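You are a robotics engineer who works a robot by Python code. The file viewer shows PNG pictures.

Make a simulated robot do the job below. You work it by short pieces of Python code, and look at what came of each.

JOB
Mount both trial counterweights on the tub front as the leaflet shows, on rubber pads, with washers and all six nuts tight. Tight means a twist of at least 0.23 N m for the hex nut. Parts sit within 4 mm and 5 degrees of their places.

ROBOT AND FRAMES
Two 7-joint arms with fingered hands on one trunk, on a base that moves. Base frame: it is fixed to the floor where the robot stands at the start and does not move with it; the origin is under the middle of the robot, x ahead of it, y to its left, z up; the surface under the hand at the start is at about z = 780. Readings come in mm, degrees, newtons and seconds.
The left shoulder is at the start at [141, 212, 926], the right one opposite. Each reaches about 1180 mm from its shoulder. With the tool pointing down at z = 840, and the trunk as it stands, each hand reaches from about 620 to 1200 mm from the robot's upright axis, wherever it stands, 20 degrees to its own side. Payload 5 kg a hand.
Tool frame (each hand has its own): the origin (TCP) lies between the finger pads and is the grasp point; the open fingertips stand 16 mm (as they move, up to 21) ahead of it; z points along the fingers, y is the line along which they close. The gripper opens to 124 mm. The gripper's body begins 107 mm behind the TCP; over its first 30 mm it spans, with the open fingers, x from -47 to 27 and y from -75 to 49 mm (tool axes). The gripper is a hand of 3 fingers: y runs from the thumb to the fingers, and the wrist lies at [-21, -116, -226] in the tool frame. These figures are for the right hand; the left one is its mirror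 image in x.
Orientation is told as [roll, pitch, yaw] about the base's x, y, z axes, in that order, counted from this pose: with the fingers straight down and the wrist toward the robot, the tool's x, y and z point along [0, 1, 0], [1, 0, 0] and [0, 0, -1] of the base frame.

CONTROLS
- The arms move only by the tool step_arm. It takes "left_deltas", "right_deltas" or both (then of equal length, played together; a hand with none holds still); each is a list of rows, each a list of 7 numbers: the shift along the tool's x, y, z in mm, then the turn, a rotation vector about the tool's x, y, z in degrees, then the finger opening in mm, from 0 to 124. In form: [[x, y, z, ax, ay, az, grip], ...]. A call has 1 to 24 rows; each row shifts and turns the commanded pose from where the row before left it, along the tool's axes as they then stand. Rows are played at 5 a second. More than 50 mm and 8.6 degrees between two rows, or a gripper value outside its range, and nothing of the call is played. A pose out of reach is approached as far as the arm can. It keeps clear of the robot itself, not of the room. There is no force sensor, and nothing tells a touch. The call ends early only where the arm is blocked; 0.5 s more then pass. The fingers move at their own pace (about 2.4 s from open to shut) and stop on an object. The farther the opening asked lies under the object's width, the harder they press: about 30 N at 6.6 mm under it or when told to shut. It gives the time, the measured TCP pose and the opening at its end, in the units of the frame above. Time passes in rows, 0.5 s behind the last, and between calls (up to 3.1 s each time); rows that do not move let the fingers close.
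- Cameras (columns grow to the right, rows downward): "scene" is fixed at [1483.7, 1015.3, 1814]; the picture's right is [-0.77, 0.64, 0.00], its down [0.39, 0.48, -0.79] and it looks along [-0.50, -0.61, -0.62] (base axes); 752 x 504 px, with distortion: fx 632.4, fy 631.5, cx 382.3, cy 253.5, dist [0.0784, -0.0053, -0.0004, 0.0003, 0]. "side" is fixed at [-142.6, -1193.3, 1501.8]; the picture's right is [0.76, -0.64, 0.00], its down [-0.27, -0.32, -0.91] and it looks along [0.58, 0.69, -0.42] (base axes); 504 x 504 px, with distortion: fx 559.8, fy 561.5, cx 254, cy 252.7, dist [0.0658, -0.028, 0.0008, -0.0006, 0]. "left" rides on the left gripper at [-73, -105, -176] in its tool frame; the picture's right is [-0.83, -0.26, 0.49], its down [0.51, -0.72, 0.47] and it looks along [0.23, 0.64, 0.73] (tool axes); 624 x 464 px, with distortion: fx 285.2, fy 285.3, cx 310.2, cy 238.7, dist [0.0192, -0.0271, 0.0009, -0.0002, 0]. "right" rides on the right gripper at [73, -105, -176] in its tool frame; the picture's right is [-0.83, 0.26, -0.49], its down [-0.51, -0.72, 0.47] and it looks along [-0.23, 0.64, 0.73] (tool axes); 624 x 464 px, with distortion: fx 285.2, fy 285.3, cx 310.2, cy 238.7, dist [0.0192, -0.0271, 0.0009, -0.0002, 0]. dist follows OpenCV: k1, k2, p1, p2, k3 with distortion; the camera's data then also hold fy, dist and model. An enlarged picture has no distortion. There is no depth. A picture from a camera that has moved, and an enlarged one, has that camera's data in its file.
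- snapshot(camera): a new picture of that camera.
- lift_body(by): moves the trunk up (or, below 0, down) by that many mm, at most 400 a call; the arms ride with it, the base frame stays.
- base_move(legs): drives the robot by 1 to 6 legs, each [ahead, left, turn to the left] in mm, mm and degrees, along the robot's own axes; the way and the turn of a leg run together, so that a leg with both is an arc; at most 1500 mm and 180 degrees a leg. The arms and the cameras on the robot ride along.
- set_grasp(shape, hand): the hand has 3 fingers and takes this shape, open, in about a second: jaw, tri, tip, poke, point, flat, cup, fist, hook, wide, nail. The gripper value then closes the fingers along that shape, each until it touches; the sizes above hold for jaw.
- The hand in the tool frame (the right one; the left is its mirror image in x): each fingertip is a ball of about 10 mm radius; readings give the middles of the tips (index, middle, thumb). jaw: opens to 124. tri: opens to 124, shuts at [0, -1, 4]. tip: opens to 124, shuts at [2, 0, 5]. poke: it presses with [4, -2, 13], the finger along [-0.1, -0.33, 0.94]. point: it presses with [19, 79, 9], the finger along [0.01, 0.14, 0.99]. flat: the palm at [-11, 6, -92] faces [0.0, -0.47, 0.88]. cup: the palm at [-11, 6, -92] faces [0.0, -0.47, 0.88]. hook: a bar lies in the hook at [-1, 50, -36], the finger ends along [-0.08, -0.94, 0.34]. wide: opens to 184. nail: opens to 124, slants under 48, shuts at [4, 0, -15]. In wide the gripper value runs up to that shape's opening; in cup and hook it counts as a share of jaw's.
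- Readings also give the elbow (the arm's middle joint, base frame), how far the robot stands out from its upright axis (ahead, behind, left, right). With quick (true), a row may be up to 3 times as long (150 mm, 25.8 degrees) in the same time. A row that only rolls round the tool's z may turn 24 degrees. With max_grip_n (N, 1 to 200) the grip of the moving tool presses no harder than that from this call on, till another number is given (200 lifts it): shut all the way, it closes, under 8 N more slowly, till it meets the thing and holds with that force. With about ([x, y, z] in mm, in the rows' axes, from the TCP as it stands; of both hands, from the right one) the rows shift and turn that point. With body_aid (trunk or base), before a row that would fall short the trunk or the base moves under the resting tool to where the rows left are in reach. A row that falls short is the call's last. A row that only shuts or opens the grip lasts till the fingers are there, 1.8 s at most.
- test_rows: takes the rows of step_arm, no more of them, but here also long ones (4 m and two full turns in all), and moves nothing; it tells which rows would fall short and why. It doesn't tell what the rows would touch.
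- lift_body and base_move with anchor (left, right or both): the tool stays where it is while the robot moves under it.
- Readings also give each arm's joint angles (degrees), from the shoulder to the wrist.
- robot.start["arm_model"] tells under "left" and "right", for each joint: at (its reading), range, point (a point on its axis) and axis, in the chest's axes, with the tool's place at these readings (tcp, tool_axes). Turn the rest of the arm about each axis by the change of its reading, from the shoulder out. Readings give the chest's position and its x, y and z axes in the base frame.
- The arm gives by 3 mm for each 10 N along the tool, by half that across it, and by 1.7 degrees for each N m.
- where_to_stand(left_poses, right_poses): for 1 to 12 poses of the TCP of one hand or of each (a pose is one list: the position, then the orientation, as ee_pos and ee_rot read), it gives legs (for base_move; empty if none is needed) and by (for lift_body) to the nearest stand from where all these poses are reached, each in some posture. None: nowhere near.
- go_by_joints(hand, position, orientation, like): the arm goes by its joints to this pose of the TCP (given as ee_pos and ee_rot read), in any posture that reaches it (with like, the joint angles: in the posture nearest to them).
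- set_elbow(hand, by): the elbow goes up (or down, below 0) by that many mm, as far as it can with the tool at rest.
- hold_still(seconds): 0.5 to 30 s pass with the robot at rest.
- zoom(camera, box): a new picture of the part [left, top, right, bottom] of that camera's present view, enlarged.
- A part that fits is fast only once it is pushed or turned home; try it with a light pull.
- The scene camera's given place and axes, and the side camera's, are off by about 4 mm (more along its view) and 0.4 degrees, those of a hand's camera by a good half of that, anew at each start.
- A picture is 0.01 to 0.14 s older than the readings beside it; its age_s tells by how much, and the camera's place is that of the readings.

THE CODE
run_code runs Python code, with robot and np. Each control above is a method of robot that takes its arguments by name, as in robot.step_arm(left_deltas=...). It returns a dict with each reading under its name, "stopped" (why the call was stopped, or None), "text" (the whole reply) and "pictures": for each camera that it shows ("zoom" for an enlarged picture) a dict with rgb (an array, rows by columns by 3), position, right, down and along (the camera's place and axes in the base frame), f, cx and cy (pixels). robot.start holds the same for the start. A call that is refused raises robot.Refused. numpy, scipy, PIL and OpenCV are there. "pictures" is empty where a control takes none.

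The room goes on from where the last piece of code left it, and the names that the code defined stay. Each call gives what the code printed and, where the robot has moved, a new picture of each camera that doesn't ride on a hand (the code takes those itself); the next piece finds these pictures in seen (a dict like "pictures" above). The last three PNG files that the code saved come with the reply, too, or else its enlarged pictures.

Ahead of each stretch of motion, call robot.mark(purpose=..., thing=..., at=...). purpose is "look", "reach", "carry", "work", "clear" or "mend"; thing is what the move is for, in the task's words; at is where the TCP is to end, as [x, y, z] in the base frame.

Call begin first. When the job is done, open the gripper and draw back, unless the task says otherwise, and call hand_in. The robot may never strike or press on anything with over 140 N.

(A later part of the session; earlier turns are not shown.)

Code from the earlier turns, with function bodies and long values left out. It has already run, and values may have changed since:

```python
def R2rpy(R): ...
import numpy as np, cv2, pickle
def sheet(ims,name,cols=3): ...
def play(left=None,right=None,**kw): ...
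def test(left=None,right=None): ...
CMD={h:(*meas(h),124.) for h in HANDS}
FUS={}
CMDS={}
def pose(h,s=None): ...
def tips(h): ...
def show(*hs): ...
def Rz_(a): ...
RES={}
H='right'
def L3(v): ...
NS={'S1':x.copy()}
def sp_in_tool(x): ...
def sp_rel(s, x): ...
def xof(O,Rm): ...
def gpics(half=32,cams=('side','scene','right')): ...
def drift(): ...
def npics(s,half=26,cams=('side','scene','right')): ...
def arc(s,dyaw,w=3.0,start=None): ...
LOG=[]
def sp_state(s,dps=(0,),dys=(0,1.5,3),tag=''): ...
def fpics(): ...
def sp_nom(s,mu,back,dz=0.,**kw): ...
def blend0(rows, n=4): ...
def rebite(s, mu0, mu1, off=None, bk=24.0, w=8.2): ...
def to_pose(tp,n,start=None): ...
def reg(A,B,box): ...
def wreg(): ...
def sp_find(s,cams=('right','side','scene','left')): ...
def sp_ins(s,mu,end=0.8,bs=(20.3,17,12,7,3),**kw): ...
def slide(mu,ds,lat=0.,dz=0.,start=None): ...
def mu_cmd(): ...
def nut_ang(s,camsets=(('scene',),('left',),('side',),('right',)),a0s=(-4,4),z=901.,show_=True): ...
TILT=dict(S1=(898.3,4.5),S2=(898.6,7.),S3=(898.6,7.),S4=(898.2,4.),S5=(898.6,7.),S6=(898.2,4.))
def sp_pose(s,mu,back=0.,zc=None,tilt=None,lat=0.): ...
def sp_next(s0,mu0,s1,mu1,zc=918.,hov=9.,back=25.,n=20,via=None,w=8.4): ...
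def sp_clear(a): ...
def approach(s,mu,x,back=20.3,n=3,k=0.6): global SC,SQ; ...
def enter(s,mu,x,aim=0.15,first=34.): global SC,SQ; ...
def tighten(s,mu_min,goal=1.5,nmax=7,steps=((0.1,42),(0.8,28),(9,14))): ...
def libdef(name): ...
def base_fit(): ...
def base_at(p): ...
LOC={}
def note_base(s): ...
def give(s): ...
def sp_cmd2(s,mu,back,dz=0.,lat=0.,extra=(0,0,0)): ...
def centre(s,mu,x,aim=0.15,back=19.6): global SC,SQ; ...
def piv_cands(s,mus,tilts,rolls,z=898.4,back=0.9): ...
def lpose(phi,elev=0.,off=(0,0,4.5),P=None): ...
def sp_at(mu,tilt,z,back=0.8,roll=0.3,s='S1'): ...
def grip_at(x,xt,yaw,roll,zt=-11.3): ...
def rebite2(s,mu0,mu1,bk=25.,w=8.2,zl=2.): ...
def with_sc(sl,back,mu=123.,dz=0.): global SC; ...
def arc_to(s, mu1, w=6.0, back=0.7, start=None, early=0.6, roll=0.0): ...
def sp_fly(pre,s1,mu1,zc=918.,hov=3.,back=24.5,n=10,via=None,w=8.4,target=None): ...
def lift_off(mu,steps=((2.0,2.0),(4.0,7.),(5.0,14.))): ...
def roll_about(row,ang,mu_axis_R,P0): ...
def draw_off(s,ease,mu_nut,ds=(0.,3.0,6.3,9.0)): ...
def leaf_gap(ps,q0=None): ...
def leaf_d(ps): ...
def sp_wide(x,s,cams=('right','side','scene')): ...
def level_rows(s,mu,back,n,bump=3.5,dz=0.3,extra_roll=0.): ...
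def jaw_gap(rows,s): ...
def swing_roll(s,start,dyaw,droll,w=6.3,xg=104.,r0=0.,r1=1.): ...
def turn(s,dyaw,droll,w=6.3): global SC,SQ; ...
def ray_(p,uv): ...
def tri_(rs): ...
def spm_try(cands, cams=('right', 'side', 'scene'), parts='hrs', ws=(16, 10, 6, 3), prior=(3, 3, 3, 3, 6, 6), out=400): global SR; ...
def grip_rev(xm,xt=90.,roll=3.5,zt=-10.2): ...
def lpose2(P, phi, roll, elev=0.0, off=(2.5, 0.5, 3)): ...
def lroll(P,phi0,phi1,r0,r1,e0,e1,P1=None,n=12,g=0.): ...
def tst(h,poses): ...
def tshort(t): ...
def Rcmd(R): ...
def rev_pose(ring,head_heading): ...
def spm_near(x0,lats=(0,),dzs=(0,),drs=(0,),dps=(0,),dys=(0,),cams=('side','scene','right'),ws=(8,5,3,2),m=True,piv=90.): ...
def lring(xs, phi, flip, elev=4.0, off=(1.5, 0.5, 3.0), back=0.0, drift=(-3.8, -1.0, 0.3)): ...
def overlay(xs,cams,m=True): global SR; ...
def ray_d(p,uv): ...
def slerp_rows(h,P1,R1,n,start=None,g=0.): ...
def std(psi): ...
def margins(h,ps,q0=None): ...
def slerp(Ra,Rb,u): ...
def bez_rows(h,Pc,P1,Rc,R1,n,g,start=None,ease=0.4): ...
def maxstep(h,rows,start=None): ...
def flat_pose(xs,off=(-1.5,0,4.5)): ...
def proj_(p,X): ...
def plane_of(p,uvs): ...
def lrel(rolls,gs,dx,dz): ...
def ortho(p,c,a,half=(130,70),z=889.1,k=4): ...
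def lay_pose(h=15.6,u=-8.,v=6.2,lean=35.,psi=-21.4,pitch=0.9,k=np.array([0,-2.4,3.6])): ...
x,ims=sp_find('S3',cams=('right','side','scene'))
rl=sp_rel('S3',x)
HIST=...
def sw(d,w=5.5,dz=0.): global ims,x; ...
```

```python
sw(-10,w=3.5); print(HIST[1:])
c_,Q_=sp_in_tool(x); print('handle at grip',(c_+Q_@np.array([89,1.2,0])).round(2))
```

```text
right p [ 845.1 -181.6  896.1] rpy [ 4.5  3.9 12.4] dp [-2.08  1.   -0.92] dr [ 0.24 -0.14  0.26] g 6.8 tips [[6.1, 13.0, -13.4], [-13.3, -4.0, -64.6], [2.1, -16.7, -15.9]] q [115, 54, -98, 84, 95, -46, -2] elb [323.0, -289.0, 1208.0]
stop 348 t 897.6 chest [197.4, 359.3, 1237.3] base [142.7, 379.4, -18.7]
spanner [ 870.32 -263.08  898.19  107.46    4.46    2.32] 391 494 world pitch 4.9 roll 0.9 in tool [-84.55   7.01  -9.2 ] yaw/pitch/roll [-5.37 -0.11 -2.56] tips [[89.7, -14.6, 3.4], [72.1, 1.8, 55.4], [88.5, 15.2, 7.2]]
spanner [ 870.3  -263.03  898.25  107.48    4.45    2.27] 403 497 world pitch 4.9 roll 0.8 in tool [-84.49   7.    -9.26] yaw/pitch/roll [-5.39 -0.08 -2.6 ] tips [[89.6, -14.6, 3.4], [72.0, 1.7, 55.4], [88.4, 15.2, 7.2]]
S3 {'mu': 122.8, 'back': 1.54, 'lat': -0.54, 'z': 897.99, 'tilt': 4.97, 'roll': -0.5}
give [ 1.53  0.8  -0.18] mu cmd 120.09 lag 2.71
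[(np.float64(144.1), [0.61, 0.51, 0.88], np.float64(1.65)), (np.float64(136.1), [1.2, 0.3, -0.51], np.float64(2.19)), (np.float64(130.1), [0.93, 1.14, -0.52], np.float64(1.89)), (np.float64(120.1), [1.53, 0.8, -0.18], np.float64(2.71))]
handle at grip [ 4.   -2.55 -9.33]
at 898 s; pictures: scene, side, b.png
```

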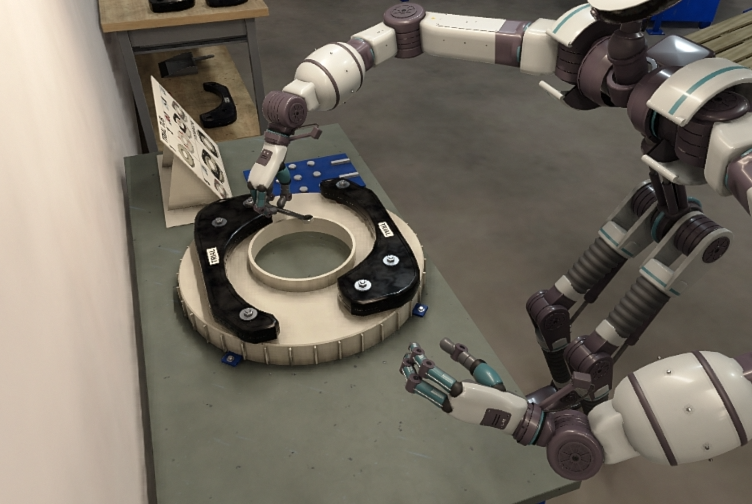

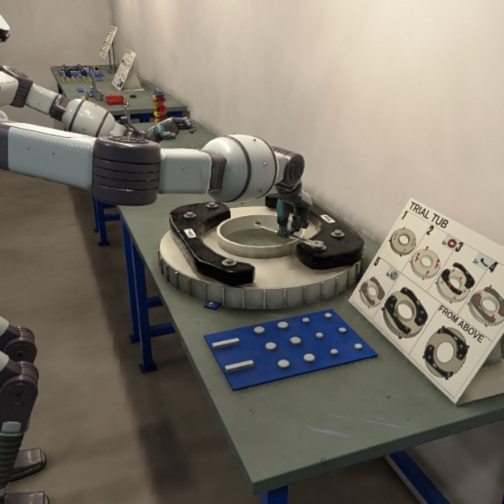

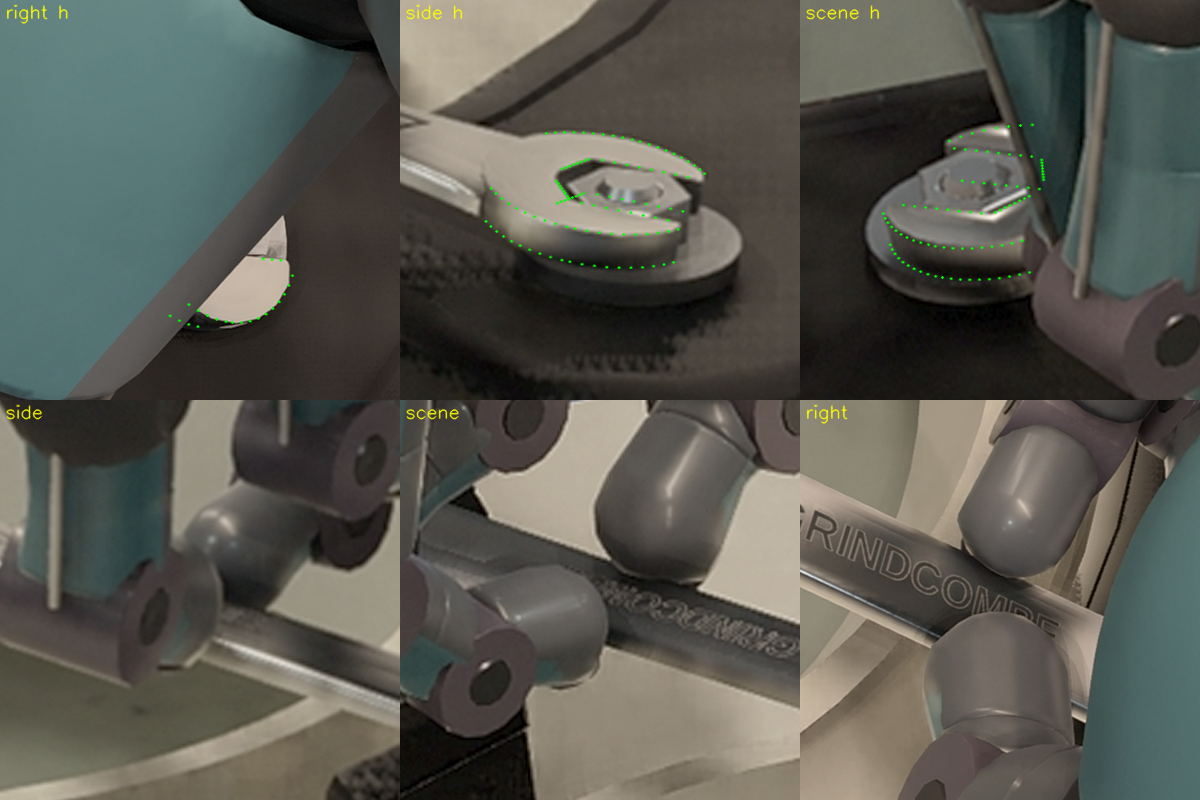

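```python
xl=x.copy(); SC,SQ=sp_in_tool(x); print(mu_cmd())
x=draw_off('S3',3.0,125.0)
c_,Q_=sp_in_tool(x); print('handle at grip',(c_+Q_@np.array([89,1.2,0])).round(2))
```

```text
122.51308825170875
right p [ 836.3 -175.4  897. ] rpy [ 4.5  3.9 15.1] dp [-1.32  1.26 -0.04] dr [ 0.27 -0.06  0.04] g 6.8 tips [[5.9, 13.6, -14.2], [-13.3, -4.0, -64.6], [3.4, -16.0, -15.8]] q [115, 54, -97, 85, 96, -47, -5] elb [319.0, -293.0, 1204.0]
stop 349 t 898.9 chest [197.6, 360.5, 1238.7] base [142.7, 379.4, -18.7]
spanner [ 864.85 -256.45  899.66  108.63    3.9     2.09] 363 506 world pitch 4.4 roll 0.7 in tool [-85.21   6.16  -9.85] yaw/pitch/roll [-3.75  0.42 -2.93] tips [[90.4, -13.6, 4.3], [72.0, 2.6, 55.5], [89.8, 16.0, 7.4]]
spanner [ 865.06 -256.34  899.61  108.69    3.97    1.92] 397 505 world pitch 4.4 roll 0.5 in tool [-85.16   6.39  -9.81] yaw/pitch/roll [-3.82  0.42 -3.11] tips [[90.3, -13.5, 4.3], [72.0, 2.6, 55.5], [89.8, 16.1, 7.5]]
S3 {'mu': 124.02, 'back': 10.01, 'lat': -0.04, 'z': 899.38, 'tilt': 4.36, 'roll': -0.63}
give [0.65 0.87 0.69] mu cmd 125.51
handle at grip [ 3.56 -0.73 -9.1 ]
at 899 s; pictures: scene, side, b.png
```

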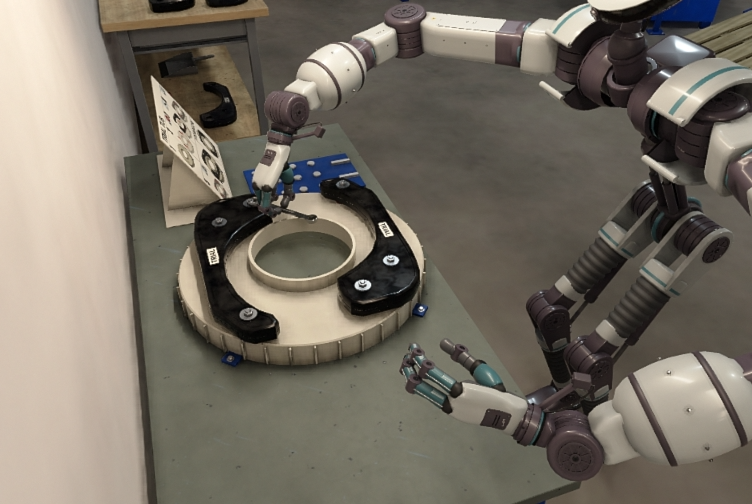

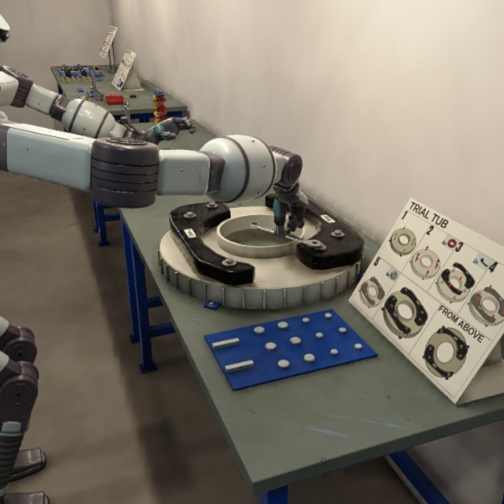

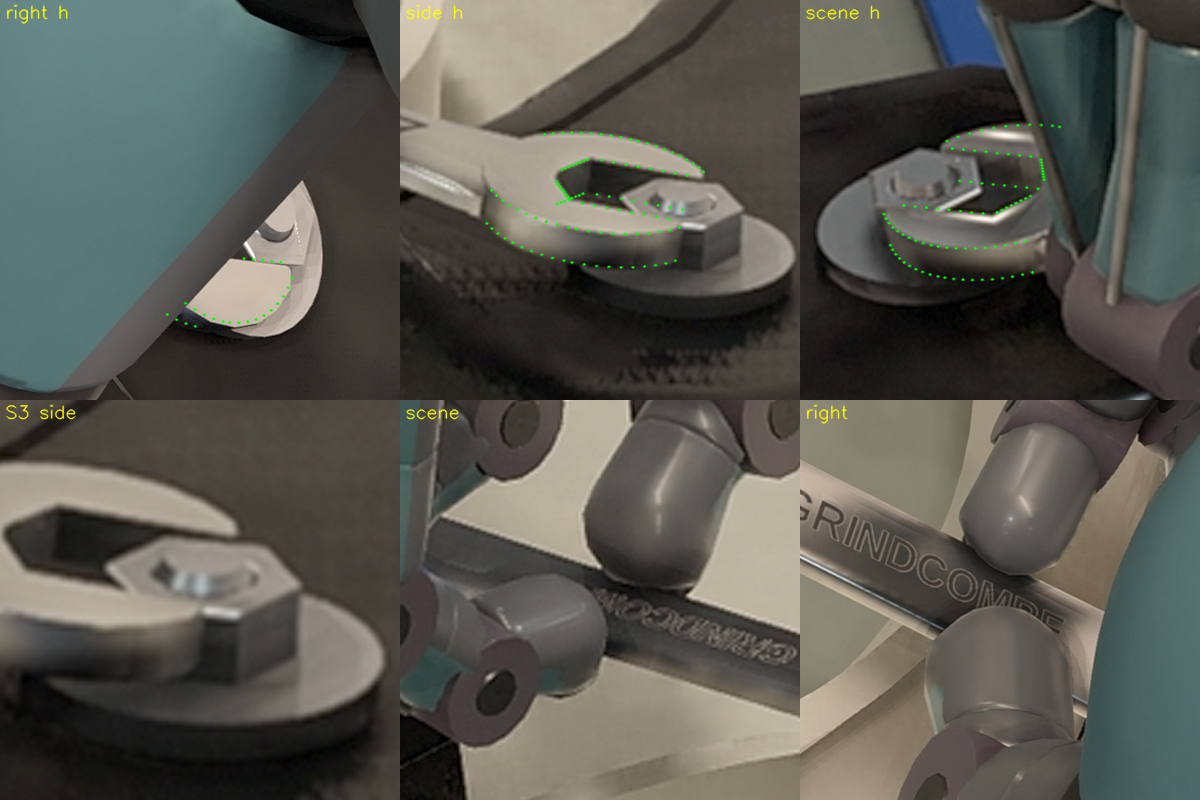

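```python
SC,SQ=sp_in_tool(x); print(mu_cmd())
def gripy(x):
    c_,Q_=sp_in_tool(x); return (c_+Q_@np.array([89,1.2,0])).round(2)
b=slide(124.6,(2.5,6.0,8.6),lat=0.,dz=-0.9)
b+=arc('S3',-21,w=5.0,start=b[-1])
print(tshort(test(right=b)))
robot.mark(purpose='work',thing='hex nut',at=L3(b[-1][0]))
r=play(right=b,max_grip_n=15); show(H)
x,ims=sp_find('S3',cams=('right','side','scene')); rl=sp_rel('S3',x)
print('give',np.round(give('S3'),2),'mu cmd %.2f lag %.2f'%(mu_cmd(),(rl['mu']-mu_cmd()+180)%360-180),gripy(x))
sheet(ims[:1]+ims[3:4]+ims[6:7]+gpics(),'b.png')
```

```text
123.96447500510142
OK
right p [ 871.3 -176.3  895.3] rpy [ 4.4  4.4 -5.9] dp [-3.09  2.28 -0.86] dr [0.1  0.31 0.06] g 6.8 tips [[5.7, 11.2, -14.5], [-13.2, -3.9, -62.4], [2.2, -18.3, -15.9]] q [118, 51, -102, 85, 80, -46, 28] elb [345.0, -283.0, 1218.0]
stop 350 t 901.1 chest [196.1, 360.3, 1237.1] base [142.7, 379.4, -18.7]
spanner [ 870.96 -261.64  898.58   90.16    4.12    1.22] 264 375 world pitch 4.1 roll 1.2 in tool [-84.35   8.04 -10.36] yaw/pitch/roll [-6.25  0.68 -2.74] tips [[89.1, -13.2, 4.6], [71.4, 1.6, 53.0], [88.8, 16.4, 7.4]]
spanner [ 870.92 -261.66  898.63   90.15    4.12    1.11] 281 373 world pitch 4.1 roll 1.1 in tool [-84.38   8.01 -10.4 ] yaw/pitch/roll [-6.25  0.68 -2.85] tips [[89.1, -13.2, 4.5], [71.4, 1.5, 53.0], [88.9, 16.4, 7.4]]
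S3 {'mu': 105.45, 'back': 2.68, 'lat': -0.12, 'z': 898.41, 'tilt': 4.27, 'roll': -0.03}
give [ 2.66  1.54 -0.07] mu cmd 102.96 lag 2.49 [ 3.95 -2.88 -9.28]
at 901 s; pictures: scene, side, b.png
```

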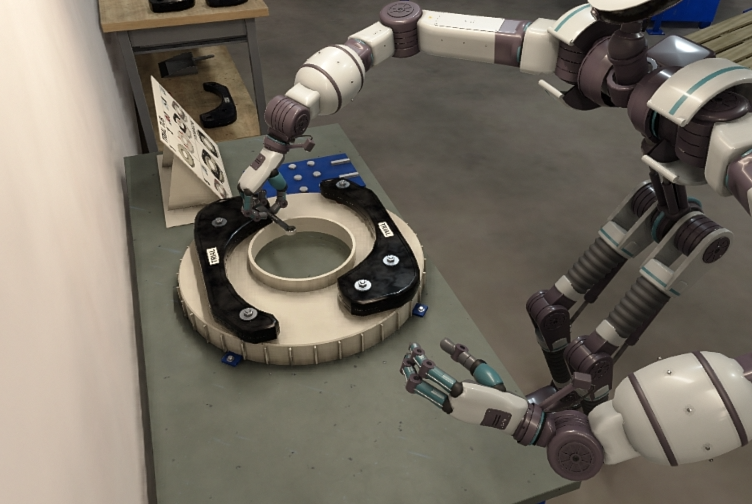

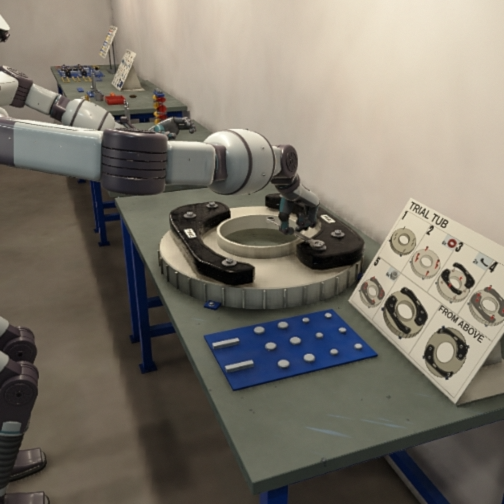

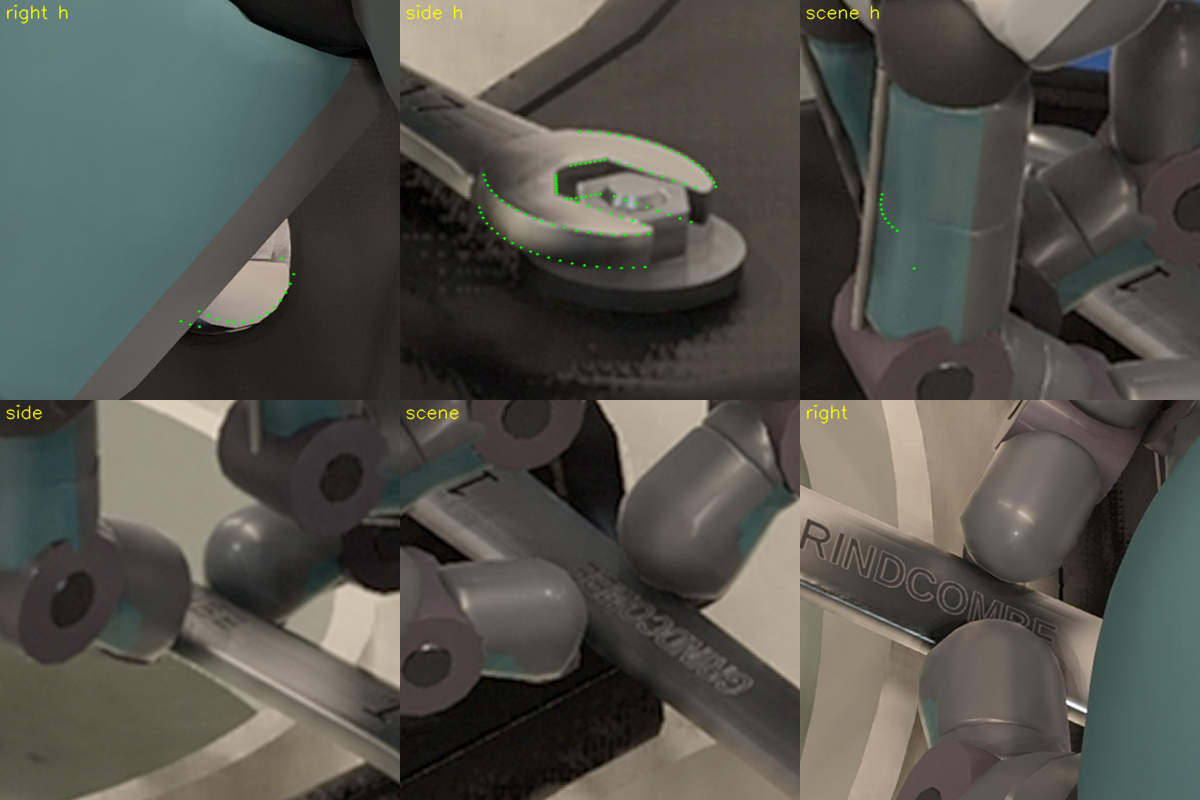

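```python
print(type(FUS), list(FUS)[-3:], type(CMDS), list(CMDS)[-3:])
k=list(FUS)[-1]; print(FUS[k] if not isinstance(FUS[k],dict) else FUS[k].keys())
k=list(CMDS)[-1]; print(CMDS[k].keys() if isinstance(CMDS[k],dict) else CMDS[k])
print(min(CMDS) if isinstance(list(CMDS)[0],(int,np.integer)) else list(CMDS)[:3])
```

```text
<class 'dict'> [('right', 348), ('right', 349), ('right', 350)] <class 'dict'> [('right', 348), ('right', 349), ('right', 350)]
(array([ 871.34, -176.33,  895.3 ]), array([[ 0.11,  0.99, -0.07],
       [ 0.99, -0.1 ,  0.08],
       [ 0.08, -0.08, -0.99]]))
(array([ 874.43, -178.61,  896.16]), array([[ 0.11,  0.99, -0.06],
       [ 0.99, -0.1 ,  0.08],
       [ 0.07, -0.07, -0.99]]), 0.0)
[('left', 2), ('right', 2), ('left', 3)]
at 901 s; pictures: none, as the robot has not moved
```

```python
byt={}
LLs=[l for l in LOG if isinstance(l,dict) and 'right_ee_pos' in l]
for s_ in range(215,351):
    k=('right',s_)
    if k not in FUS or k not in CMDS: continue
    P_,R_=FUS[k]; pc,Rcc,g_=CMDS[k]
    if R_[2,2]>-0.85 or not (885<P_[2]<925) or g_>1: continue
    head=P_+R_@np.array([-90,5,-10.]); ds={n:np.hypot(*(head[:2]-NS[n][:2])) for n in NS}; n=min(ds,key=ds.get)
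    if ds[n]>45: continue
    G=P_+R_@np.array([4,-2,-12.]); r_=np.r_[G[:2]-NS[n][:2],0]; rad=np.linalg.norm(r_); r_/=rad; t_=np.array([-r_[1],r_[0],0]); d=P_-pc
    l=min(LLs,key=lambda l:np.linalg.norm(np.array(l['right_ee_pos'])-P_)); ok=np.linalg.norm(np.array(l['right_ee_pos'])-P_)<2.5
    ft=np.array(l['right_fingertips'])
    print(s_,n,'ang %.1f rad %.1f'%(np.degrees(np.arctan2(r_[1],r_[0]))%360,rad),'t %.2f r %.2f z %.2f'%(d@t_,d@r_,d[2]),'net t %.2f'%((d-base_at(P_))@t_), ('g %.1f idx %.1f th %.1f'%(l['right_grip_width'],ft[0,1],ft[2,1]) if ok else ''))
```

```text
221 S6 ang 48.5 rad 116.8 t -1.24 r 0.56 z 0.51 net t -1.29 
223 S6 ang 20.8 rad 64.5 t 1.35 r 0.10 z -1.06 net t 1.13 
224 S6 ang 22.9 rad 115.2 t 0.12 r -0.97 z -1.84 net t -0.23 
225 S6 ang 20.6 rad 118.6 t -0.24 r -0.16 z -1.12 net t -0.62 
237 S6 ang 47.2 rad 116.8 t -0.73 r 0.40 z -0.05 net t -0.81 
238 S6 ang 45.3 rad 94.4 t 0.61 r 0.13 z -0.28 net t 0.57 g 5.3 idx 10.6 th -18.2
239 S6 ang 37.6 rad 94.7 t -0.46 r 0.30 z -0.24 net t -0.58 g 8.5 idx 13.6 th -16.8
240 S6 ang 28.2 rad 95.1 t 0.47 r 0.81 z -0.47 net t 0.24 g 8.9 idx 13.6 th -16.8
241 S6 ang 13.0 rad 94.6 t 0.19 r 0.27 z 0.42 net t -0.21 g 9.0 idx 13.6 th -16.8
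242 S6 ang 353.1 rad 93.9 t 0.21 r -0.39 z -0.31 net t -0.40 g 9.1 idx 13.6 th -16.8
243 S6 ang 338.6 rad 93.8 t 0.99 r -0.49 z -0.62 net t 0.25 g 9.1 idx 13.6 th -16.8
244 S6 ang 328.5 rad 93.9 t 0.86 r -0.34 z -1.36 net t 0.05 g 9.1 idx 13.6 th -16.8
245 S6 ang 93.9 rad 115.7 t -0.35 r -0.16 z -1.03 net t -0.07 g 6.5 idx 11.7 th -17.8
246 S6 ang 94.5 rad 115.1 t -0.41 r 0.13 z -0.63 net t -0.13 g 5.9 idx 12.7 th -17.8
247 S6 ang 77.9 rad 93.9 t -0.13 r 0.33 z -0.44 net t 0.12 g 5.6 idx 12.7 th -16.5
248 S6 ang 54.1 rad 94.0 t 1.73 r 0.38 z -1.79 net t 1.78 g 5.4 idx 12.7 th -18.2
249 S6 ang 44.2 rad 94.3 t 1.92 r 0.67 z -1.07 net t 1.87 g 5.3 idx 10.6 th -18.2
250 S4 ang 212.1 rad 117.2 t -0.66 r -0.38 z -0.46 net t -0.27 g 7.7 idx 12.6 th -17.3
251 S4 ang 212.9 rad 115.3 t 0.01 r 0.64 z -0.69 net t 0.41 g 7.3 idx 12.6 th -16.8
252 S4 ang 175.8 rad 95.5 t -0.42 r 1.66 z -0.71 net t -0.12 g 7.3 idx 12.6 th -17.5
253 S4 ang 141.2 rad 93.7 t -1.09 r 10.06 z 0.50 net t -1.15 g 7.8 idx 13.3 th -16.8
254 S4 ang 178.3 rad 103.7 t -0.61 r 0.76 z -0.36 net t -0.32 g 7.4 idx 13.3 th -16.8
255 S4 ang 178.1 rad 98.8 t -0.67 r -0.02 z -0.61 net t -0.36 g 7.4 idx 13.3 th -16.8
256 S4 ang 177.2 rad 92.1 t -0.66 r 0.17 z -0.88 net t -0.34 g 7.4 idx 13.3 th -16.8
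257 S4 ang 151.9 rad 81.0 t -0.12 r 0.19 z -1.17 net t -0.02 g 7.4 idx 13.3 th -16.8
261 S5 ang 170.6 rad 103.8 t -0.45 r 0.36 z -1.33 net t 0.07 g 7.4 idx 13.3 th -17.3
262 S5 ang 170.5 rad 99.6 t -0.61 r 0.79 z -0.36 net t -0.07 g 7.4 idx 13.3 th -17.3
268 S1 ang 134.3 rad 105.9 t -1.18 r 1.92 z -2.24 net t -0.53 g 6.8 idx 13.3 th -17.3
269 S1 ang 134.0 rad 103.2 t -1.35 r 4.56 z -2.14 net t -0.70 g 6.8 idx 13.3 th -17.3
270 S1 ang 134.0 rad 100.2 t -1.35 r 1.32 z -2.98 net t -0.68 g 6.8 idx 13.3 th -17.3
271 S1 ang 134.9 rad 98.6 t -0.94 r 1.19 z -2.16 net t -0.25 g 6.8 idx 13.3 th -17.3
274 S1 ang 39.2 rad 81.8 t 3.25 r 2.13 z -2.12 net t 1.56 g 0.0 idx 4.7 th -11.1
275 S1 ang 37.0 rad 80.2 t 2.88 r 0.59 z -2.67 net t 1.18 g 0.0 idx 2.7 th -11.2
276 S1 ang 36.3 rad 80.2 t 1.93 r 0.54 z -0.89 net t 0.21 g 0.0 idx 2.7 th -11.0
278 S1 ang 49.9 rad 92.8 t 1.04 r 0.57 z -2.41 net t -0.49 g 25.3 idx 21.4 th -23.0
279 S1 ang 49.8 rad 93.3 t 0.92 r 1.06 z -3.00 net t -0.61 g 8.9 idx 12.6 th -17.7
280 S1 ang 108.4 rad 116.0 t 0.03 r 2.49 z -2.34 net t -0.04 g 4.7 idx 12.3 th -17.5
281 S1 ang 107.2 rad 99.6 t -1.41 r 7.66 z -1.24 net t -1.46 g 3.6 idx 12.3 th -17.8
282 S1 ang 107.4 rad 100.7 t 0.45 r 2.20 z -2.14 net t 0.40 g 3.3 idx 12.3 th -18.3
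283 S1 ang 107.7 rad 100.1 t 0.95 r 1.56 z -1.81 net t 0.91 g 3.7 idx 11.6 th -18.4
284 S1 ang 107.8 rad 100.1 t 1.02 r 1.59 z -1.69 net t 0.98 g 3.7 idx 11.6 th -18.4
286 S1 ang 109.1 rad 94.1 t 0.26 r 2.09 z -0.06 net t 0.27 g 10.2 idx 12.4 th -17.9
287 S1 ang 109.4 rad 94.8 t 0.71 r 2.77 z -2.74 net t 0.73 g 8.1 idx 12.4 th -16.5
288 S1 ang 70.5 rad 94.5 t 0.76 r 1.20 z -2.32 net t -0.31 g 7.4 idx 12.4 th -18.3
289 S1 ang 41.4 rad 93.6 t 2.47 r 1.05 z -2.80 net t 0.79 g 5.4 idx 11.6 th -17.9
290 S1 ang 43.6 rad 93.0 t -0.09 r 0.39 z -2.45 net t -1.74 g 5.7 idx 11.6 th -17.9
291 S1 ang 44.4 rad 102.5 t 1.86 r 1.18 z -2.80 net t 0.20 g 5.6 idx 11.6 th -18.3
292 S5 ang 54.9 rad 117.2 t 2.10 r 0.32 z -1.35 net t 0.82 g 5.0 idx 10.2 th -17.4
293 S5 ang 54.3 rad 115.6 t 1.74 r 1.11 z -1.02 net t 0.45 g 2.8 idx 10.1 th -16.7
294 S5 ang 52.8 rad 107.0 t 1.25 r 0.27 z -0.32 net t -0.02 g 2.8 idx 10.1 th -16.7
295 S5 ang 50.7 rad 97.3 t 3.28 r 1.02 z -0.45 net t 2.02 g 2.4 idx 13.0 th -17.1
296 S5 ang 50.4 rad 98.3 t 2.87 r 2.01 z -0.43 net t 1.61 g 2.6 idx 11.5 th -17.5
297 S5 ang 50.4 rad 97.8 t 2.76 r 1.52 z 0.78 net t 1.50 g 2.7 idx 12.0 th -17.5
299 S5 ang 51.6 rad 94.4 t 1.25 r 0.32 z 0.35 net t 0.00 g 9.4 idx 14.4 th -16.6
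300 S5 ang 52.0 rad 94.4 t 1.77 r 0.23 z -1.47 net t 0.53 g 9.1 idx 13.8 th -16.6
301 S5 ang 41.4 rad 94.5 t 2.42 r 0.41 z -0.77 net t 1.12 g 9.2 idx 12.0 th -17.7
302 S5 ang 44.5 rad 102.0 t 1.24 r -0.85 z -2.82 net t -0.07 g 9.0 idx 12.0 th -17.7
303 S5 ang 46.2 rad 114.8 t 1.86 r -0.15 z -1.62 net t 0.52 g 8.7 idx 12.0 th -18.2
304 S2 ang 157.5 rad 123.1 t 0.86 r -0.25 z -1.87 net t 2.01 g 3.1 idx 9.7 th -17.7
306 S2 ang 153.7 rad 119.2 t -0.16 r 1.65 z -2.03 net t 1.00 g 3.5 idx 10.2 th -16.9
307 S2 ang 118.1 rad 106.0 t -0.05 r 1.12 z -1.88 net t 0.93 g 3.5 idx 11.3 th -17.0
308 S2 ang 77.0 rad 106.2 t 1.31 r 1.33 z -1.06 net t 1.45 g 3.8 idx 12.1 th -17.0
309 S2 ang 55.2 rad 105.0 t 1.54 r 0.19 z -1.46 net t 1.11 g 3.4 idx 12.1 th -17.0
310 S2 ang 35.9 rad 105.8 t 2.62 r 1.07 z -1.46 net t 1.69 g 2.9 idx 11.6 th -17.0
311 S2 ang 26.0 rad 106.4 t 2.62 r 1.63 z -2.35 net t 1.47 g 2.7 idx 11.9 th -17.0
312 S2 ang 27.6 rad 106.8 t 1.89 r 2.10 z -2.31 net t 0.77 g 4.5 idx 12.9 th -16.6
313 S2 ang 29.6 rad 115.6 t 2.04 r -0.23 z -2.67 net t 0.93 g 4.1 idx 13.2 th -16.6
314 S3 ang 177.5 rad 129.3 t -0.49 r -0.24 z -0.59 net t 0.17 g 3.1 idx 9.3 th -16.8
315 S3 ang 175.6 rad 124.7 t -1.71 r -0.22 z -0.34 net t -1.02 g 1.2 idx 6.5 th -5.6
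339 S2 ang 56.5 rad 122.4 t 1.06 r 0.99 z -0.43 net t 0.60 g 9.3 idx 12.8 th -15.5
340 S2 ang 56.2 rad 123.1 t 0.43 r 1.62 z -1.30 net t -0.03 g 8.7 idx 12.8 th -15.5
341 S3 ang 178.3 rad 116.8 t -0.42 r 0.38 z -0.53 net t 0.26 g 8.4 idx 13.0 th -15.5
342 S3 ang 178.3 rad 111.1 t -0.33 r 0.36 z -0.27 net t 0.37 g 8.4 idx 13.0 th -15.5
343 S3 ang 176.7 rad 103.8 t -1.28 r 1.02 z -0.37 net t -0.54 g 8.4 idx 13.0 th -15.5
344 S3 ang 155.8 rad 92.3 t -0.51 r 0.94 z -0.55 net t 0.48 g 7.8 idx 13.0 th -15.5
345 S3 ang 131.3 rad 92.6 t 0.44 r 1.19 z 0.23 net t 1.46 g 7.9 idx 13.0 th -17.0
346 S3 ang 123.7 rad 92.4 t 1.13 r 1.03 z -1.19 net t 2.11 g 7.3 idx 13.0 th -17.0
347 S3 ang 117.6 rad 93.2 t 0.94 r 1.90 z -1.22 net t 1.87 g 6.9 idx 13.0 th -16.7
348 S3 ang 108.1 rad 92.9 t 1.67 r 1.59 z -0.92 net t 2.50 g 6.8 idx 13.0 th -16.7
349 S3 ang 111.8 rad 101.7 t 0.76 r 1.66 z -0.04 net t 1.61 g 6.8 idx 13.6 th -16.0
350 S3 ang 91.0 rad 94.0 t 3.05 r 2.33 z -0.86 net t 3.63 g 6.8 idx 11.2 th -18.3
at 901 s; pictures: none, as the robot has not moved
```

```python
for s_ in list(range(255,268))+[272,273,274,277,285,298,305]:
    k=('right',s_)
    if k not in FUS or k not in CMDS: print(s_,'none'); continue
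    P_,R_=FUS[k]; pc,Rcc,g_=CMDS[k]
    head=P_+R_@np.array([-75,5,-10.]); ds={n:np.hypot(*(head[:2]-NS[n][:2])) for n in NS}; n=min(ds,key=ds.get)
    G=P_+R_@np.array([4,-2,-12.]); r_=np.r_[G[:2]-NS[n][:2],0]; rad=np.linalg.norm(r_); r_/=rad; t_=np.array([-r_[1],r_[0],0]); d=P_-pc
    l=min(LLs,key=lambda l:np.linalg.norm(np.array(l['right_ee_pos'])-P_)); ok=np.linalg.norm(np.array(l['right_ee_pos'])-P_)<2.5
    ft=np.array(l['right_fingertips'])
    print(s_,n,int(ds[n]),'z %.0f ang %.1f rad %.1f'%(P_[2],np.degrees(np.arctan2(r_[1],r_[0]))%360,rad),'t %.2f r %.2f z %.2f'%(d@t_,d@r_,d[2]),'net t %.2f'%((d-base_at(P_))@t_), ('g %.1f idx %.1f th %.1f'%(l['right_grip_width'],ft[0,1],ft[2,1]) if ok else ''))
print(NS)
```

```text
255 S4 20 z 896 ang 178.1 rad 98.8 t -0.67 r -0.02 z -0.61 net t -0.36 g 7.4 idx 13.3 th -16.8
256 S4 14 z 896 ang 177.2 rad 92.1 t -0.66 r 0.17 z -0.88 net t -0.34 g 7.4 idx 13.3 th -16.8
257 S4 7 z 895 ang 151.9 rad 81.0 t -0.12 r 0.19 z -1.17 net t -0.02 g 7.4 idx 13.3 th -16.8
258 none
259 none
260 none
261 S5 26 z 901 ang 170.6 rad 103.8 t -0.45 r 0.36 z -1.33 net t 0.07 g 7.4 idx 13.3 th -17.3
262 S5 23 z 901 ang 170.5 rad 99.6 t -0.61 r 0.79 z -0.36 net t -0.07 g 7.4 idx 13.3 th -17.3
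263 none
264 none
265 none
266 none
267 none
272 none
273 none
274 S1 4 z 898 ang 39.2 rad 81.8 t 3.25 r 2.13 z -2.12 net t 1.56 g 0.0 idx 4.7 th -11.1
277 S1 14 z 896 ang 50.2 rad 93.3 t 1.58 r 1.10 z -2.83 net t 0.05 g 25.3 idx 21.4 th -23.0
285 S1 14 z 894 ang 109.4 rad 93.7 t 0.23 r 1.60 z -1.95 net t 0.25 g 25.0 idx 23.3 th -22.2
298 S5 16 z 895 ang 52.0 rad 94.9 t 1.84 r 0.64 z -1.17 net t 0.60 g 25.2 idx 22.2 th -22.7
305 S2 49 z 900 ang 154.9 rad 127.5 t -0.07 r 1.50 z -0.79 net t 1.06 g 2.9 idx 9.7 th -16.9
{'S1': array([1088. ,   96.8,  901. ,   27.5,    0. ,    0. ]), 'S5': array([847.8 , 176.05, 901.1 ,  28.  ,   0.  ,   0.  ]), 'S4': array([743.7, 148.6, 900.5,  12. ,   0. ,   0. ]), 'S6': array([ 631.9 , -188.1 ,  900.8 ,   32.35,    0.  ,    0.  ]), 'S2': array([ 975.8 , -240.3 ,  901.04,   12.4 ,   -2.21,   -1.85]), 'S3': array([ 872.2 , -267.2 ,  900.71,   39.5 ,   -1.67,   -1.04])}
at 901 s; pictures: none, as the robot has not moved
```

```python
cm=[(k[1],v) for k,v in CMDS.items() if k[0]=='right' and k[1]>=250]
for l in LLs:
    if not (680<l['t']<745): continue
    P_=np.array(l['right_ee_pos']); s_,v=min(cm,key=lambda a:np.linalg.norm(a[1][0]-P_)); d=P_-v[0]; R_=v[1]
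    head=P_+R_@np.array([-75,5,-10.]); ds={n:np.hypot(*(head[:2]-NS[n][:2])) for n in NS}; n=min(ds,key=ds.get)
    G=P_+R_@np.array([4,-2,-12.]); r_=np.r_[G[:2]-NS[n][:2],0]; rad=np.linalg.norm(r_); r_/=rad; t_=np.array([-r_[1],r_[0],0]); ft=np.array(l['right_fingertips'])
    print(l['t'],s_,n,'yaw %.1f ang %.1f rad %.1f'%(l['right_ee_rot'][2],np.degrees(np.arctan2(r_[1],r_[0]))%360,rad),'t %.2f r %.2f z %.2f'%(d@t_,d@r_,d[2]),'g %.1f idx %.1f th %.1f'%(l['right_grip_width'],ft[0,1],ft[2,1]))
```

```text
682.2 250 S6 yaw -5.2 ang 94.7 rad 110.4 t 34.75 r -161.35 z -9.19 g 6.5 idx 11.7 th -17.8
683.6 250 S6 yaw 1.0 ang 96.3 rad 109.6 t 42.37 r -161.07 z -7.89 g 5.9 idx 12.7 th -17.8
685.9 250 S6 yaw -13.3 ang 79.9 rad 89.4 t -35.80 r -182.18 z -8.19 g 5.6 idx 12.7 th -16.5
687.4 345 S6 yaw -38.1 ang 56.7 rad 90.5 t 156.27 r -0.04 z -3.66 g 5.4 idx 12.7 th -18.2
688.6 345 S6 yaw -48.1 ang 46.5 rad 90.3 t 137.69 r -26.61 z -2.26 g 5.3 idx 10.6 th -18.2
693.9 250 S4 yaw 117.5 ang 212.2 rad 117.7 t -0.54 r 0.17 z -0.89 g 7.7 idx 12.6 th -17.3
695.0 251 S4 yaw 118.1 ang 212.9 rad 115.0 t 0.11 r 0.33 z -0.14 g 7.3 idx 12.6 th -16.8
698.2 252 S4 yaw 82.2 ang 175.7 rad 95.2 t -0.55 r 1.34 z -0.80 g 7.3 idx 12.6 th -17.5
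701.1 253 S4 yaw 50.0 ang 140.8 rad 94.1 t -1.57 r 10.43 z -0.02 g 7.8 idx 13.3 th -16.8
703.4 254 S4 yaw 84.9 ang 177.7 rad 104.4 t -1.76 r 1.44 z -0.15 g 7.4 idx 13.3 th -16.8
704.2 255 S4 yaw 84.9 ang 178.0 rad 99.0 t -0.84 r 0.14 z -0.24 g 7.4 idx 13.3 th -16.8
705.1 252 S4 yaw 84.9 ang 176.1 rad 92.8 t 0.18 r -1.11 z -0.70 g 7.4 idx 13.3 th -16.8
707.5 257 S4 yaw 60.9 ang 151.7 rad 80.9 t -0.31 r 0.08 z -1.24 g 7.4 idx 13.3 th -16.8
709.1 253 S4 yaw 32.7 ang 124.1 rad 80.7 t -25.59 r 1.04 z -1.52 g 7.3 idx 13.3 th -16.8
710.8 261 S5 yaw 5.0 ang 156.9 rad 123.1 t -25.10 r 22.73 z -6.49 g 7.3 idx 13.3 th -16.8
711.9 262 S5 yaw -8.0 ang 153.4 rad 105.8 t -29.70 r 11.59 z -6.30 g 7.4 idx 13.3 th -16.8
715.6 261 S5 yaw 76.4 ang 170.7 rad 103.9 t -0.45 r 0.42 z -0.69 g 7.4 idx 13.3 th -17.3
716.6 262 S5 yaw 78.7 ang 170.4 rad 99.3 t -0.77 r 0.49 z -0.10 g 7.4 idx 13.3 th -17.3
717.7 262 S5 yaw 78.7 ang 170.1 rad 92.7 t -1.31 r -6.11 z -0.70 g 7.4 idx 13.3 th -17.3
720.4 262 S5 yaw 44.6 ang 134.5 rad 78.1 t -58.63 r -1.45 z -1.70 g 7.3 idx 13.3 th -17.3
722.4 299 S5 yaw 2.8 ang 90.2 rad 81.2 t 59.61 r 8.40 z 2.85 g 6.9 idx 13.3 th -17.3
724.0 299 S5 yaw -25.2 ang 64.1 rad 82.2 t 21.47 r -9.46 z 3.65 g 6.9 idx 13.3 th -17.3
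725.3 299 S5 yaw -39.1 ang 51.3 rad 81.4 t 0.54 r -12.67 z 3.65 g 6.9 idx 13.3 th -17.3
729.2 268 S1 yaw 42.4 ang 134.6 rad 106.7 t -0.69 r 2.79 z -2.53 g 6.8 idx 13.3 th -17.3
730.2 268 S1 yaw 42.0 ang 134.4 rad 102.5 t -1.01 r -1.44 z -1.03 g 6.8 idx 13.3 th -17.3
731.2 269 S1 yaw 41.8 ang 133.8 rad 100.8 t -1.83 r 2.19 z -1.94 g 6.8 idx 13.3 th -17.3
732.2 269 S1 yaw 41.8 ang 135.1 rad 98.6 t 0.38 r 0.03 z -0.14 g 6.8 idx 13.3 th -17.3
733.2 271 S1 yaw 41.8 ang 134.3 rad 91.4 t -2.04 r -6.04 z -1.75 g 6.8 idx 13.3 th -17.3
736.1 288 S1 yaw -2.4 ang 87.1 rad 81.9 t 27.34 r -7.27 z -0.77 g 6.8 idx 13.3 th -17.3
738.5 274 S1 yaw -54.6 ang 39.3 rad 81.3 t 3.30 r 1.67 z -1.32 g 0.0 idx 4.7 th -11.1
743.8 274 S1 yaw -56.5 ang 37.7 rad 80.3 t 1.16 r 0.65 z -2.92 g 0.0 idx 2.7 th -11.2
at 901 s; pictures: none, as the robot has not moved
```

```python
def rb(n,st,ts,angs):
    pc,Rcc,_=CMDS[('right',st)]; c=np.r_[NS[n][:2],pc[2]]; y0=R2rpy(Rcc)[2]
    for t0,a in zip(ts,angs):
        l=min(LLs,key=lambda l:abs(l['t']-t0)); P_=np.array(l['right_ee_pos']); q=c+Rz_(a)@(pc-c); Rq=Rz_(a)@Rcc; d=P_-q
        G=P_+Rq@np.array([4,-2,-12.]); r_=np.r_[G[:2]-NS[n][:2],0]; r_/=np.linalg.norm(r_); t_=np.array([-r_[1],r_[0],0])
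        print(n,t0,a,'yaw read %.1f cmd %.1f'%(l['right_ee_rot'][2],R2rpy(Rq)[2]),'t %.2f r %.2f z %.2f net t %.2f'%(d@t_,d@r_,d[2],(d-base_at(P_))@t_))
rb('S4',257,(707.5,709.1,710.8,711.9),(0,-28,-56,-69))
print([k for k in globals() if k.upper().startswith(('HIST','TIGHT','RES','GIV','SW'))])
print(type(RES),len(RES), list(RES)[-5:] if isinstance(RES,dict) else RES[-1])
```

```text
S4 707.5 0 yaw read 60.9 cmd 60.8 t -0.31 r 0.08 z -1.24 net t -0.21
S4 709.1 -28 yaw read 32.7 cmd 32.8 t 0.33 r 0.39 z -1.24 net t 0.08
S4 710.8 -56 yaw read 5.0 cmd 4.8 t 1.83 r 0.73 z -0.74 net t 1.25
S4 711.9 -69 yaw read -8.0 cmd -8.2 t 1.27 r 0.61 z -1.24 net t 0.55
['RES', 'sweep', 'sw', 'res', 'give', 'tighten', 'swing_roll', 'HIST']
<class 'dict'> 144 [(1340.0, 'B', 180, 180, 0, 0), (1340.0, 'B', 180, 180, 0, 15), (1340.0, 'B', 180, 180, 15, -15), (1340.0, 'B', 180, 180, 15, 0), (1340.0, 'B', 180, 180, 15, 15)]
at 901 s; pictures: none, as the robot has not moved
```

```python
x=draw_off('S3',3.4,107.3); print(gripy(x))
for s in ('S2','S4'):
    print(s); o=nut_ang(s,camsets=(('scene',),('side',),('left',)))
```

```text
right p [ 865.6 -168.7  896.2] rpy [ 4.1  4.3 -2.5] dp [-0.89  1.34  0.05] dr [-0.14  0.25  0.08] g 6.9 tips [[5.7, 13.2, -13.4], [-13.2, -3.9, -62.4], [1.5, -18.2, -16.5]] q [117, 51, -102, 86, 82, -46, 24] elb [337.0, -281.0, 1222.0]
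stop 351 t 902.4 chest [196.6, 359.8, 1240.7] base [142.7, 379.4, -18.7]
spanner [ 868.38 -254.02  897.92   91.84    4.94    1.36] 332 414 world pitch 5.0 roll 1.2 in tool [-84.74   6.28  -8.34] yaw/pitch/roll [-4.58 -0.51 -2.72] tips [[89.6, -14.3, 3.6], [72.6, 1.8, 53.6], [88.0, 17.1, 8.2]]
spanner [ 868.38 -254.05  897.92   91.84    4.94    1.36] 343 411 world pitch 5.0 roll 1.2 in tool [-84.76   6.28  -8.34] yaw/pitch/roll [-4.59 -0.51 -2.73] tips [[89.7, -14.3, 3.6], [72.6, 1.8, 53.6], [88.0, 17.1, 8.2]]
S3 {'mu': 107.15, 'back': 10.7, 'lat': -0.11, 'z': 897.65, 'tilt': 5.12, 'roll': -0.16}
give [0.43 0.6  0.84] mu cmd 106.36
[ 3.85 -2.03 -9.08]
S2
(('scene',), [975.89, -240.04, 900.96, 12.79, -2.82, -0.02], array([-65.42, 112.55, -18.02]))
(('scene',), [975.89, -240.04, 900.96, 12.88, -2.83, -0.02], array([-65.42, 112.55, -18.02]))
(('side',), [975.73, -240.32, 901.01, 13.88, 0.05, -2.87], array([-65.7 , 112.41, -18.07]))
(('side',), [975.72, -240.32, 901.0, 13.99, 0.05, -2.91], array([-65.7 , 112.39, -18.07]))
(('left',), [975.35, -240.28, 898.6, 6.84, 10.33, 0.04], array([-65.86, 112.21, -15.65]))
(('left',), [975.33, -240.25, 898.55, 6.47, 10.46, 0.01], array([-65.83, 112.19, -15.6 ]))
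S4
(('scene',), [744.11, 149.15, 900.97, 11.05, 0.01, -0.01], array([ 311.17, -134.96,   27.99]))
(('scene',), [744.12, 149.21, 900.97, 11.07, 0.0, -0.02], array([ 311.22, -134.95,   28.  ]))
(('side',), [743.52, 148.07, 900.92, 13.43, 3.26, -0.09], array([ 310.06, -135.49,   28.  ]))
(('side',), [743.53, 148.16, 900.92, 12.96, 2.9, -1.48], array([ 310.15, -135.49,   28.  ]))
(('left',), [743.7, 148.6, 901.0, 8.0, 0.0, 0.0], array([ 310.6 , -135.34,   27.95]))
(('left',), [743.7, 148.6, 901.0, 16.0, 0.0, 0.0], array([ 310.6 , -135.34,   27.95]))
at 902 s; pictures: scene, side, b.png
```

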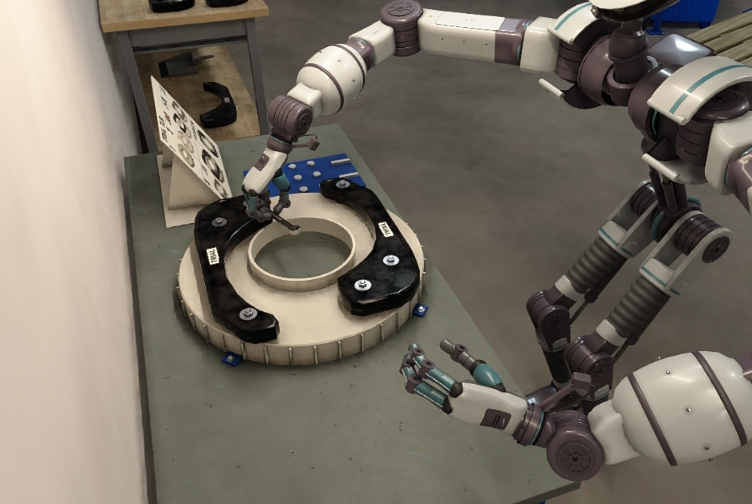

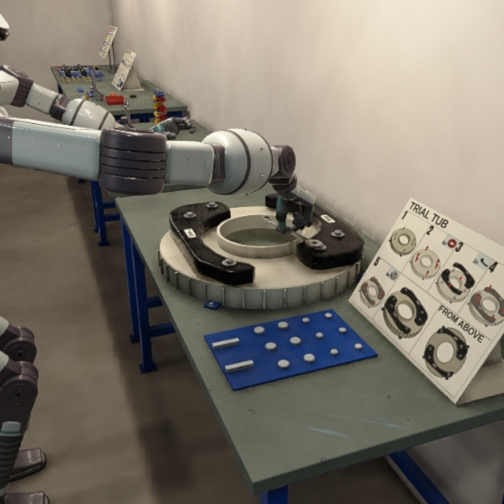

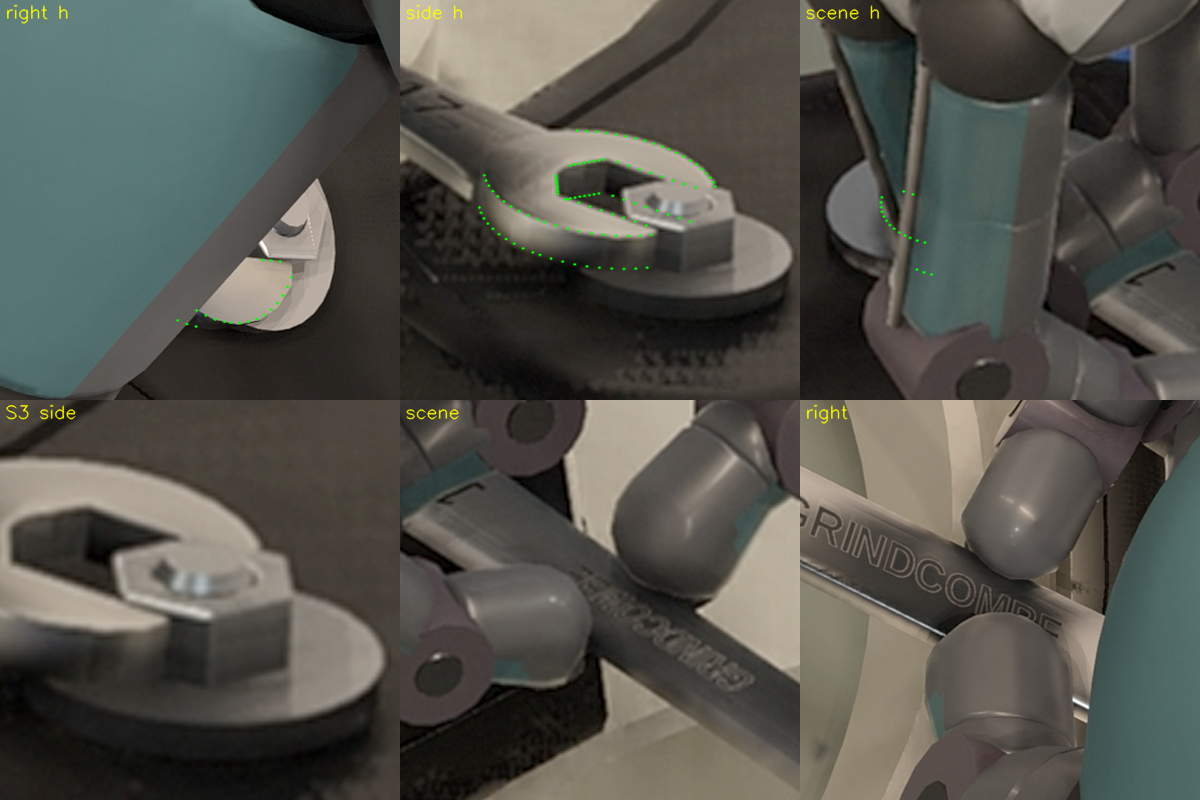

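```python
SC,SQ=sp_in_tool(x); print(TILT)
P,R=pose(H); e=P-CMD[H][0]-base_at(P); print(e)
NS['S2'][3]=13.3; LOC['S2']=[e*0.9]*3; TILT['S2']=(898.7,5.0); MU=103.3
pre=lift_off(107.3,steps=((3.5,0.3),(8.0,1.5),(11.5,6.),(13.,12.)))
fl=sp_fly(pre,'S2',MU,zc=909.,hov=10.,back=26.5,n=5)
fl+=[sp_cmd2('S2',MU,26.,5.5),sp_cmd2('S2',MU,25.,3.0)]
for q in fl: print((q[0]+q[1]@SC).round(1))
print(len(fl),maxstep(H,fl),sp_clear(fl),jaw_gap(fl[-5:],'S2'))
tt=test(right=fl); print(tshort(tt))
```

```text
{'S1': (898.9, 6.3), 'S2': (898.7, 6.0), 'S3': (898.7, 5.5), 'S4': (898.2, 4.0), 'S5': (898.6, 5.5), 'S6': (898.2, 4.0)}
[-1.43  0.36  0.92]
[ 868.1 -252.1  898. ]
[ 866.8 -247.8  899.2]
[ 865.7 -244.4  903.7]
[ 865.3 -243.   909.7]
[ 881.3 -238.4  910.3]
[ 905.6 -231.4  910.6]
[ 932.3 -223.7  910.7]
[ 955.6 -217.   910.2]
[ 969.4 -213.1  909.4]
[ 969.5 -213.6  904.9]
[ 969.8 -214.6  902.4]
11 (np.float64(1.2), np.float64(29.5)) [(0, 'S3', 0, 5, 893.5), (1, 'S3', 0, 7, 894.7), (2, 'S3', 0, 9, 899.2), (3, 'S3', 0, 11, 905.2), (4, 'S3', 0, 23, 905.8), (7, 'S2', 0, 14, 905.8), (8, 'S2', 0, 13, 904.9), (9, 'S2', 0, 12, 900.4), (10, 'S2', 0, 11, 897.9)] [[19.8, 13.0, 906.1], [6.0, 12.4, 905.6], [7.9, 11.6, 904.8], [7.0, 7.1, 900.3], [6.1, 4.6, 897.8]]
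OK
at 902 s; pictures: scene, side
```

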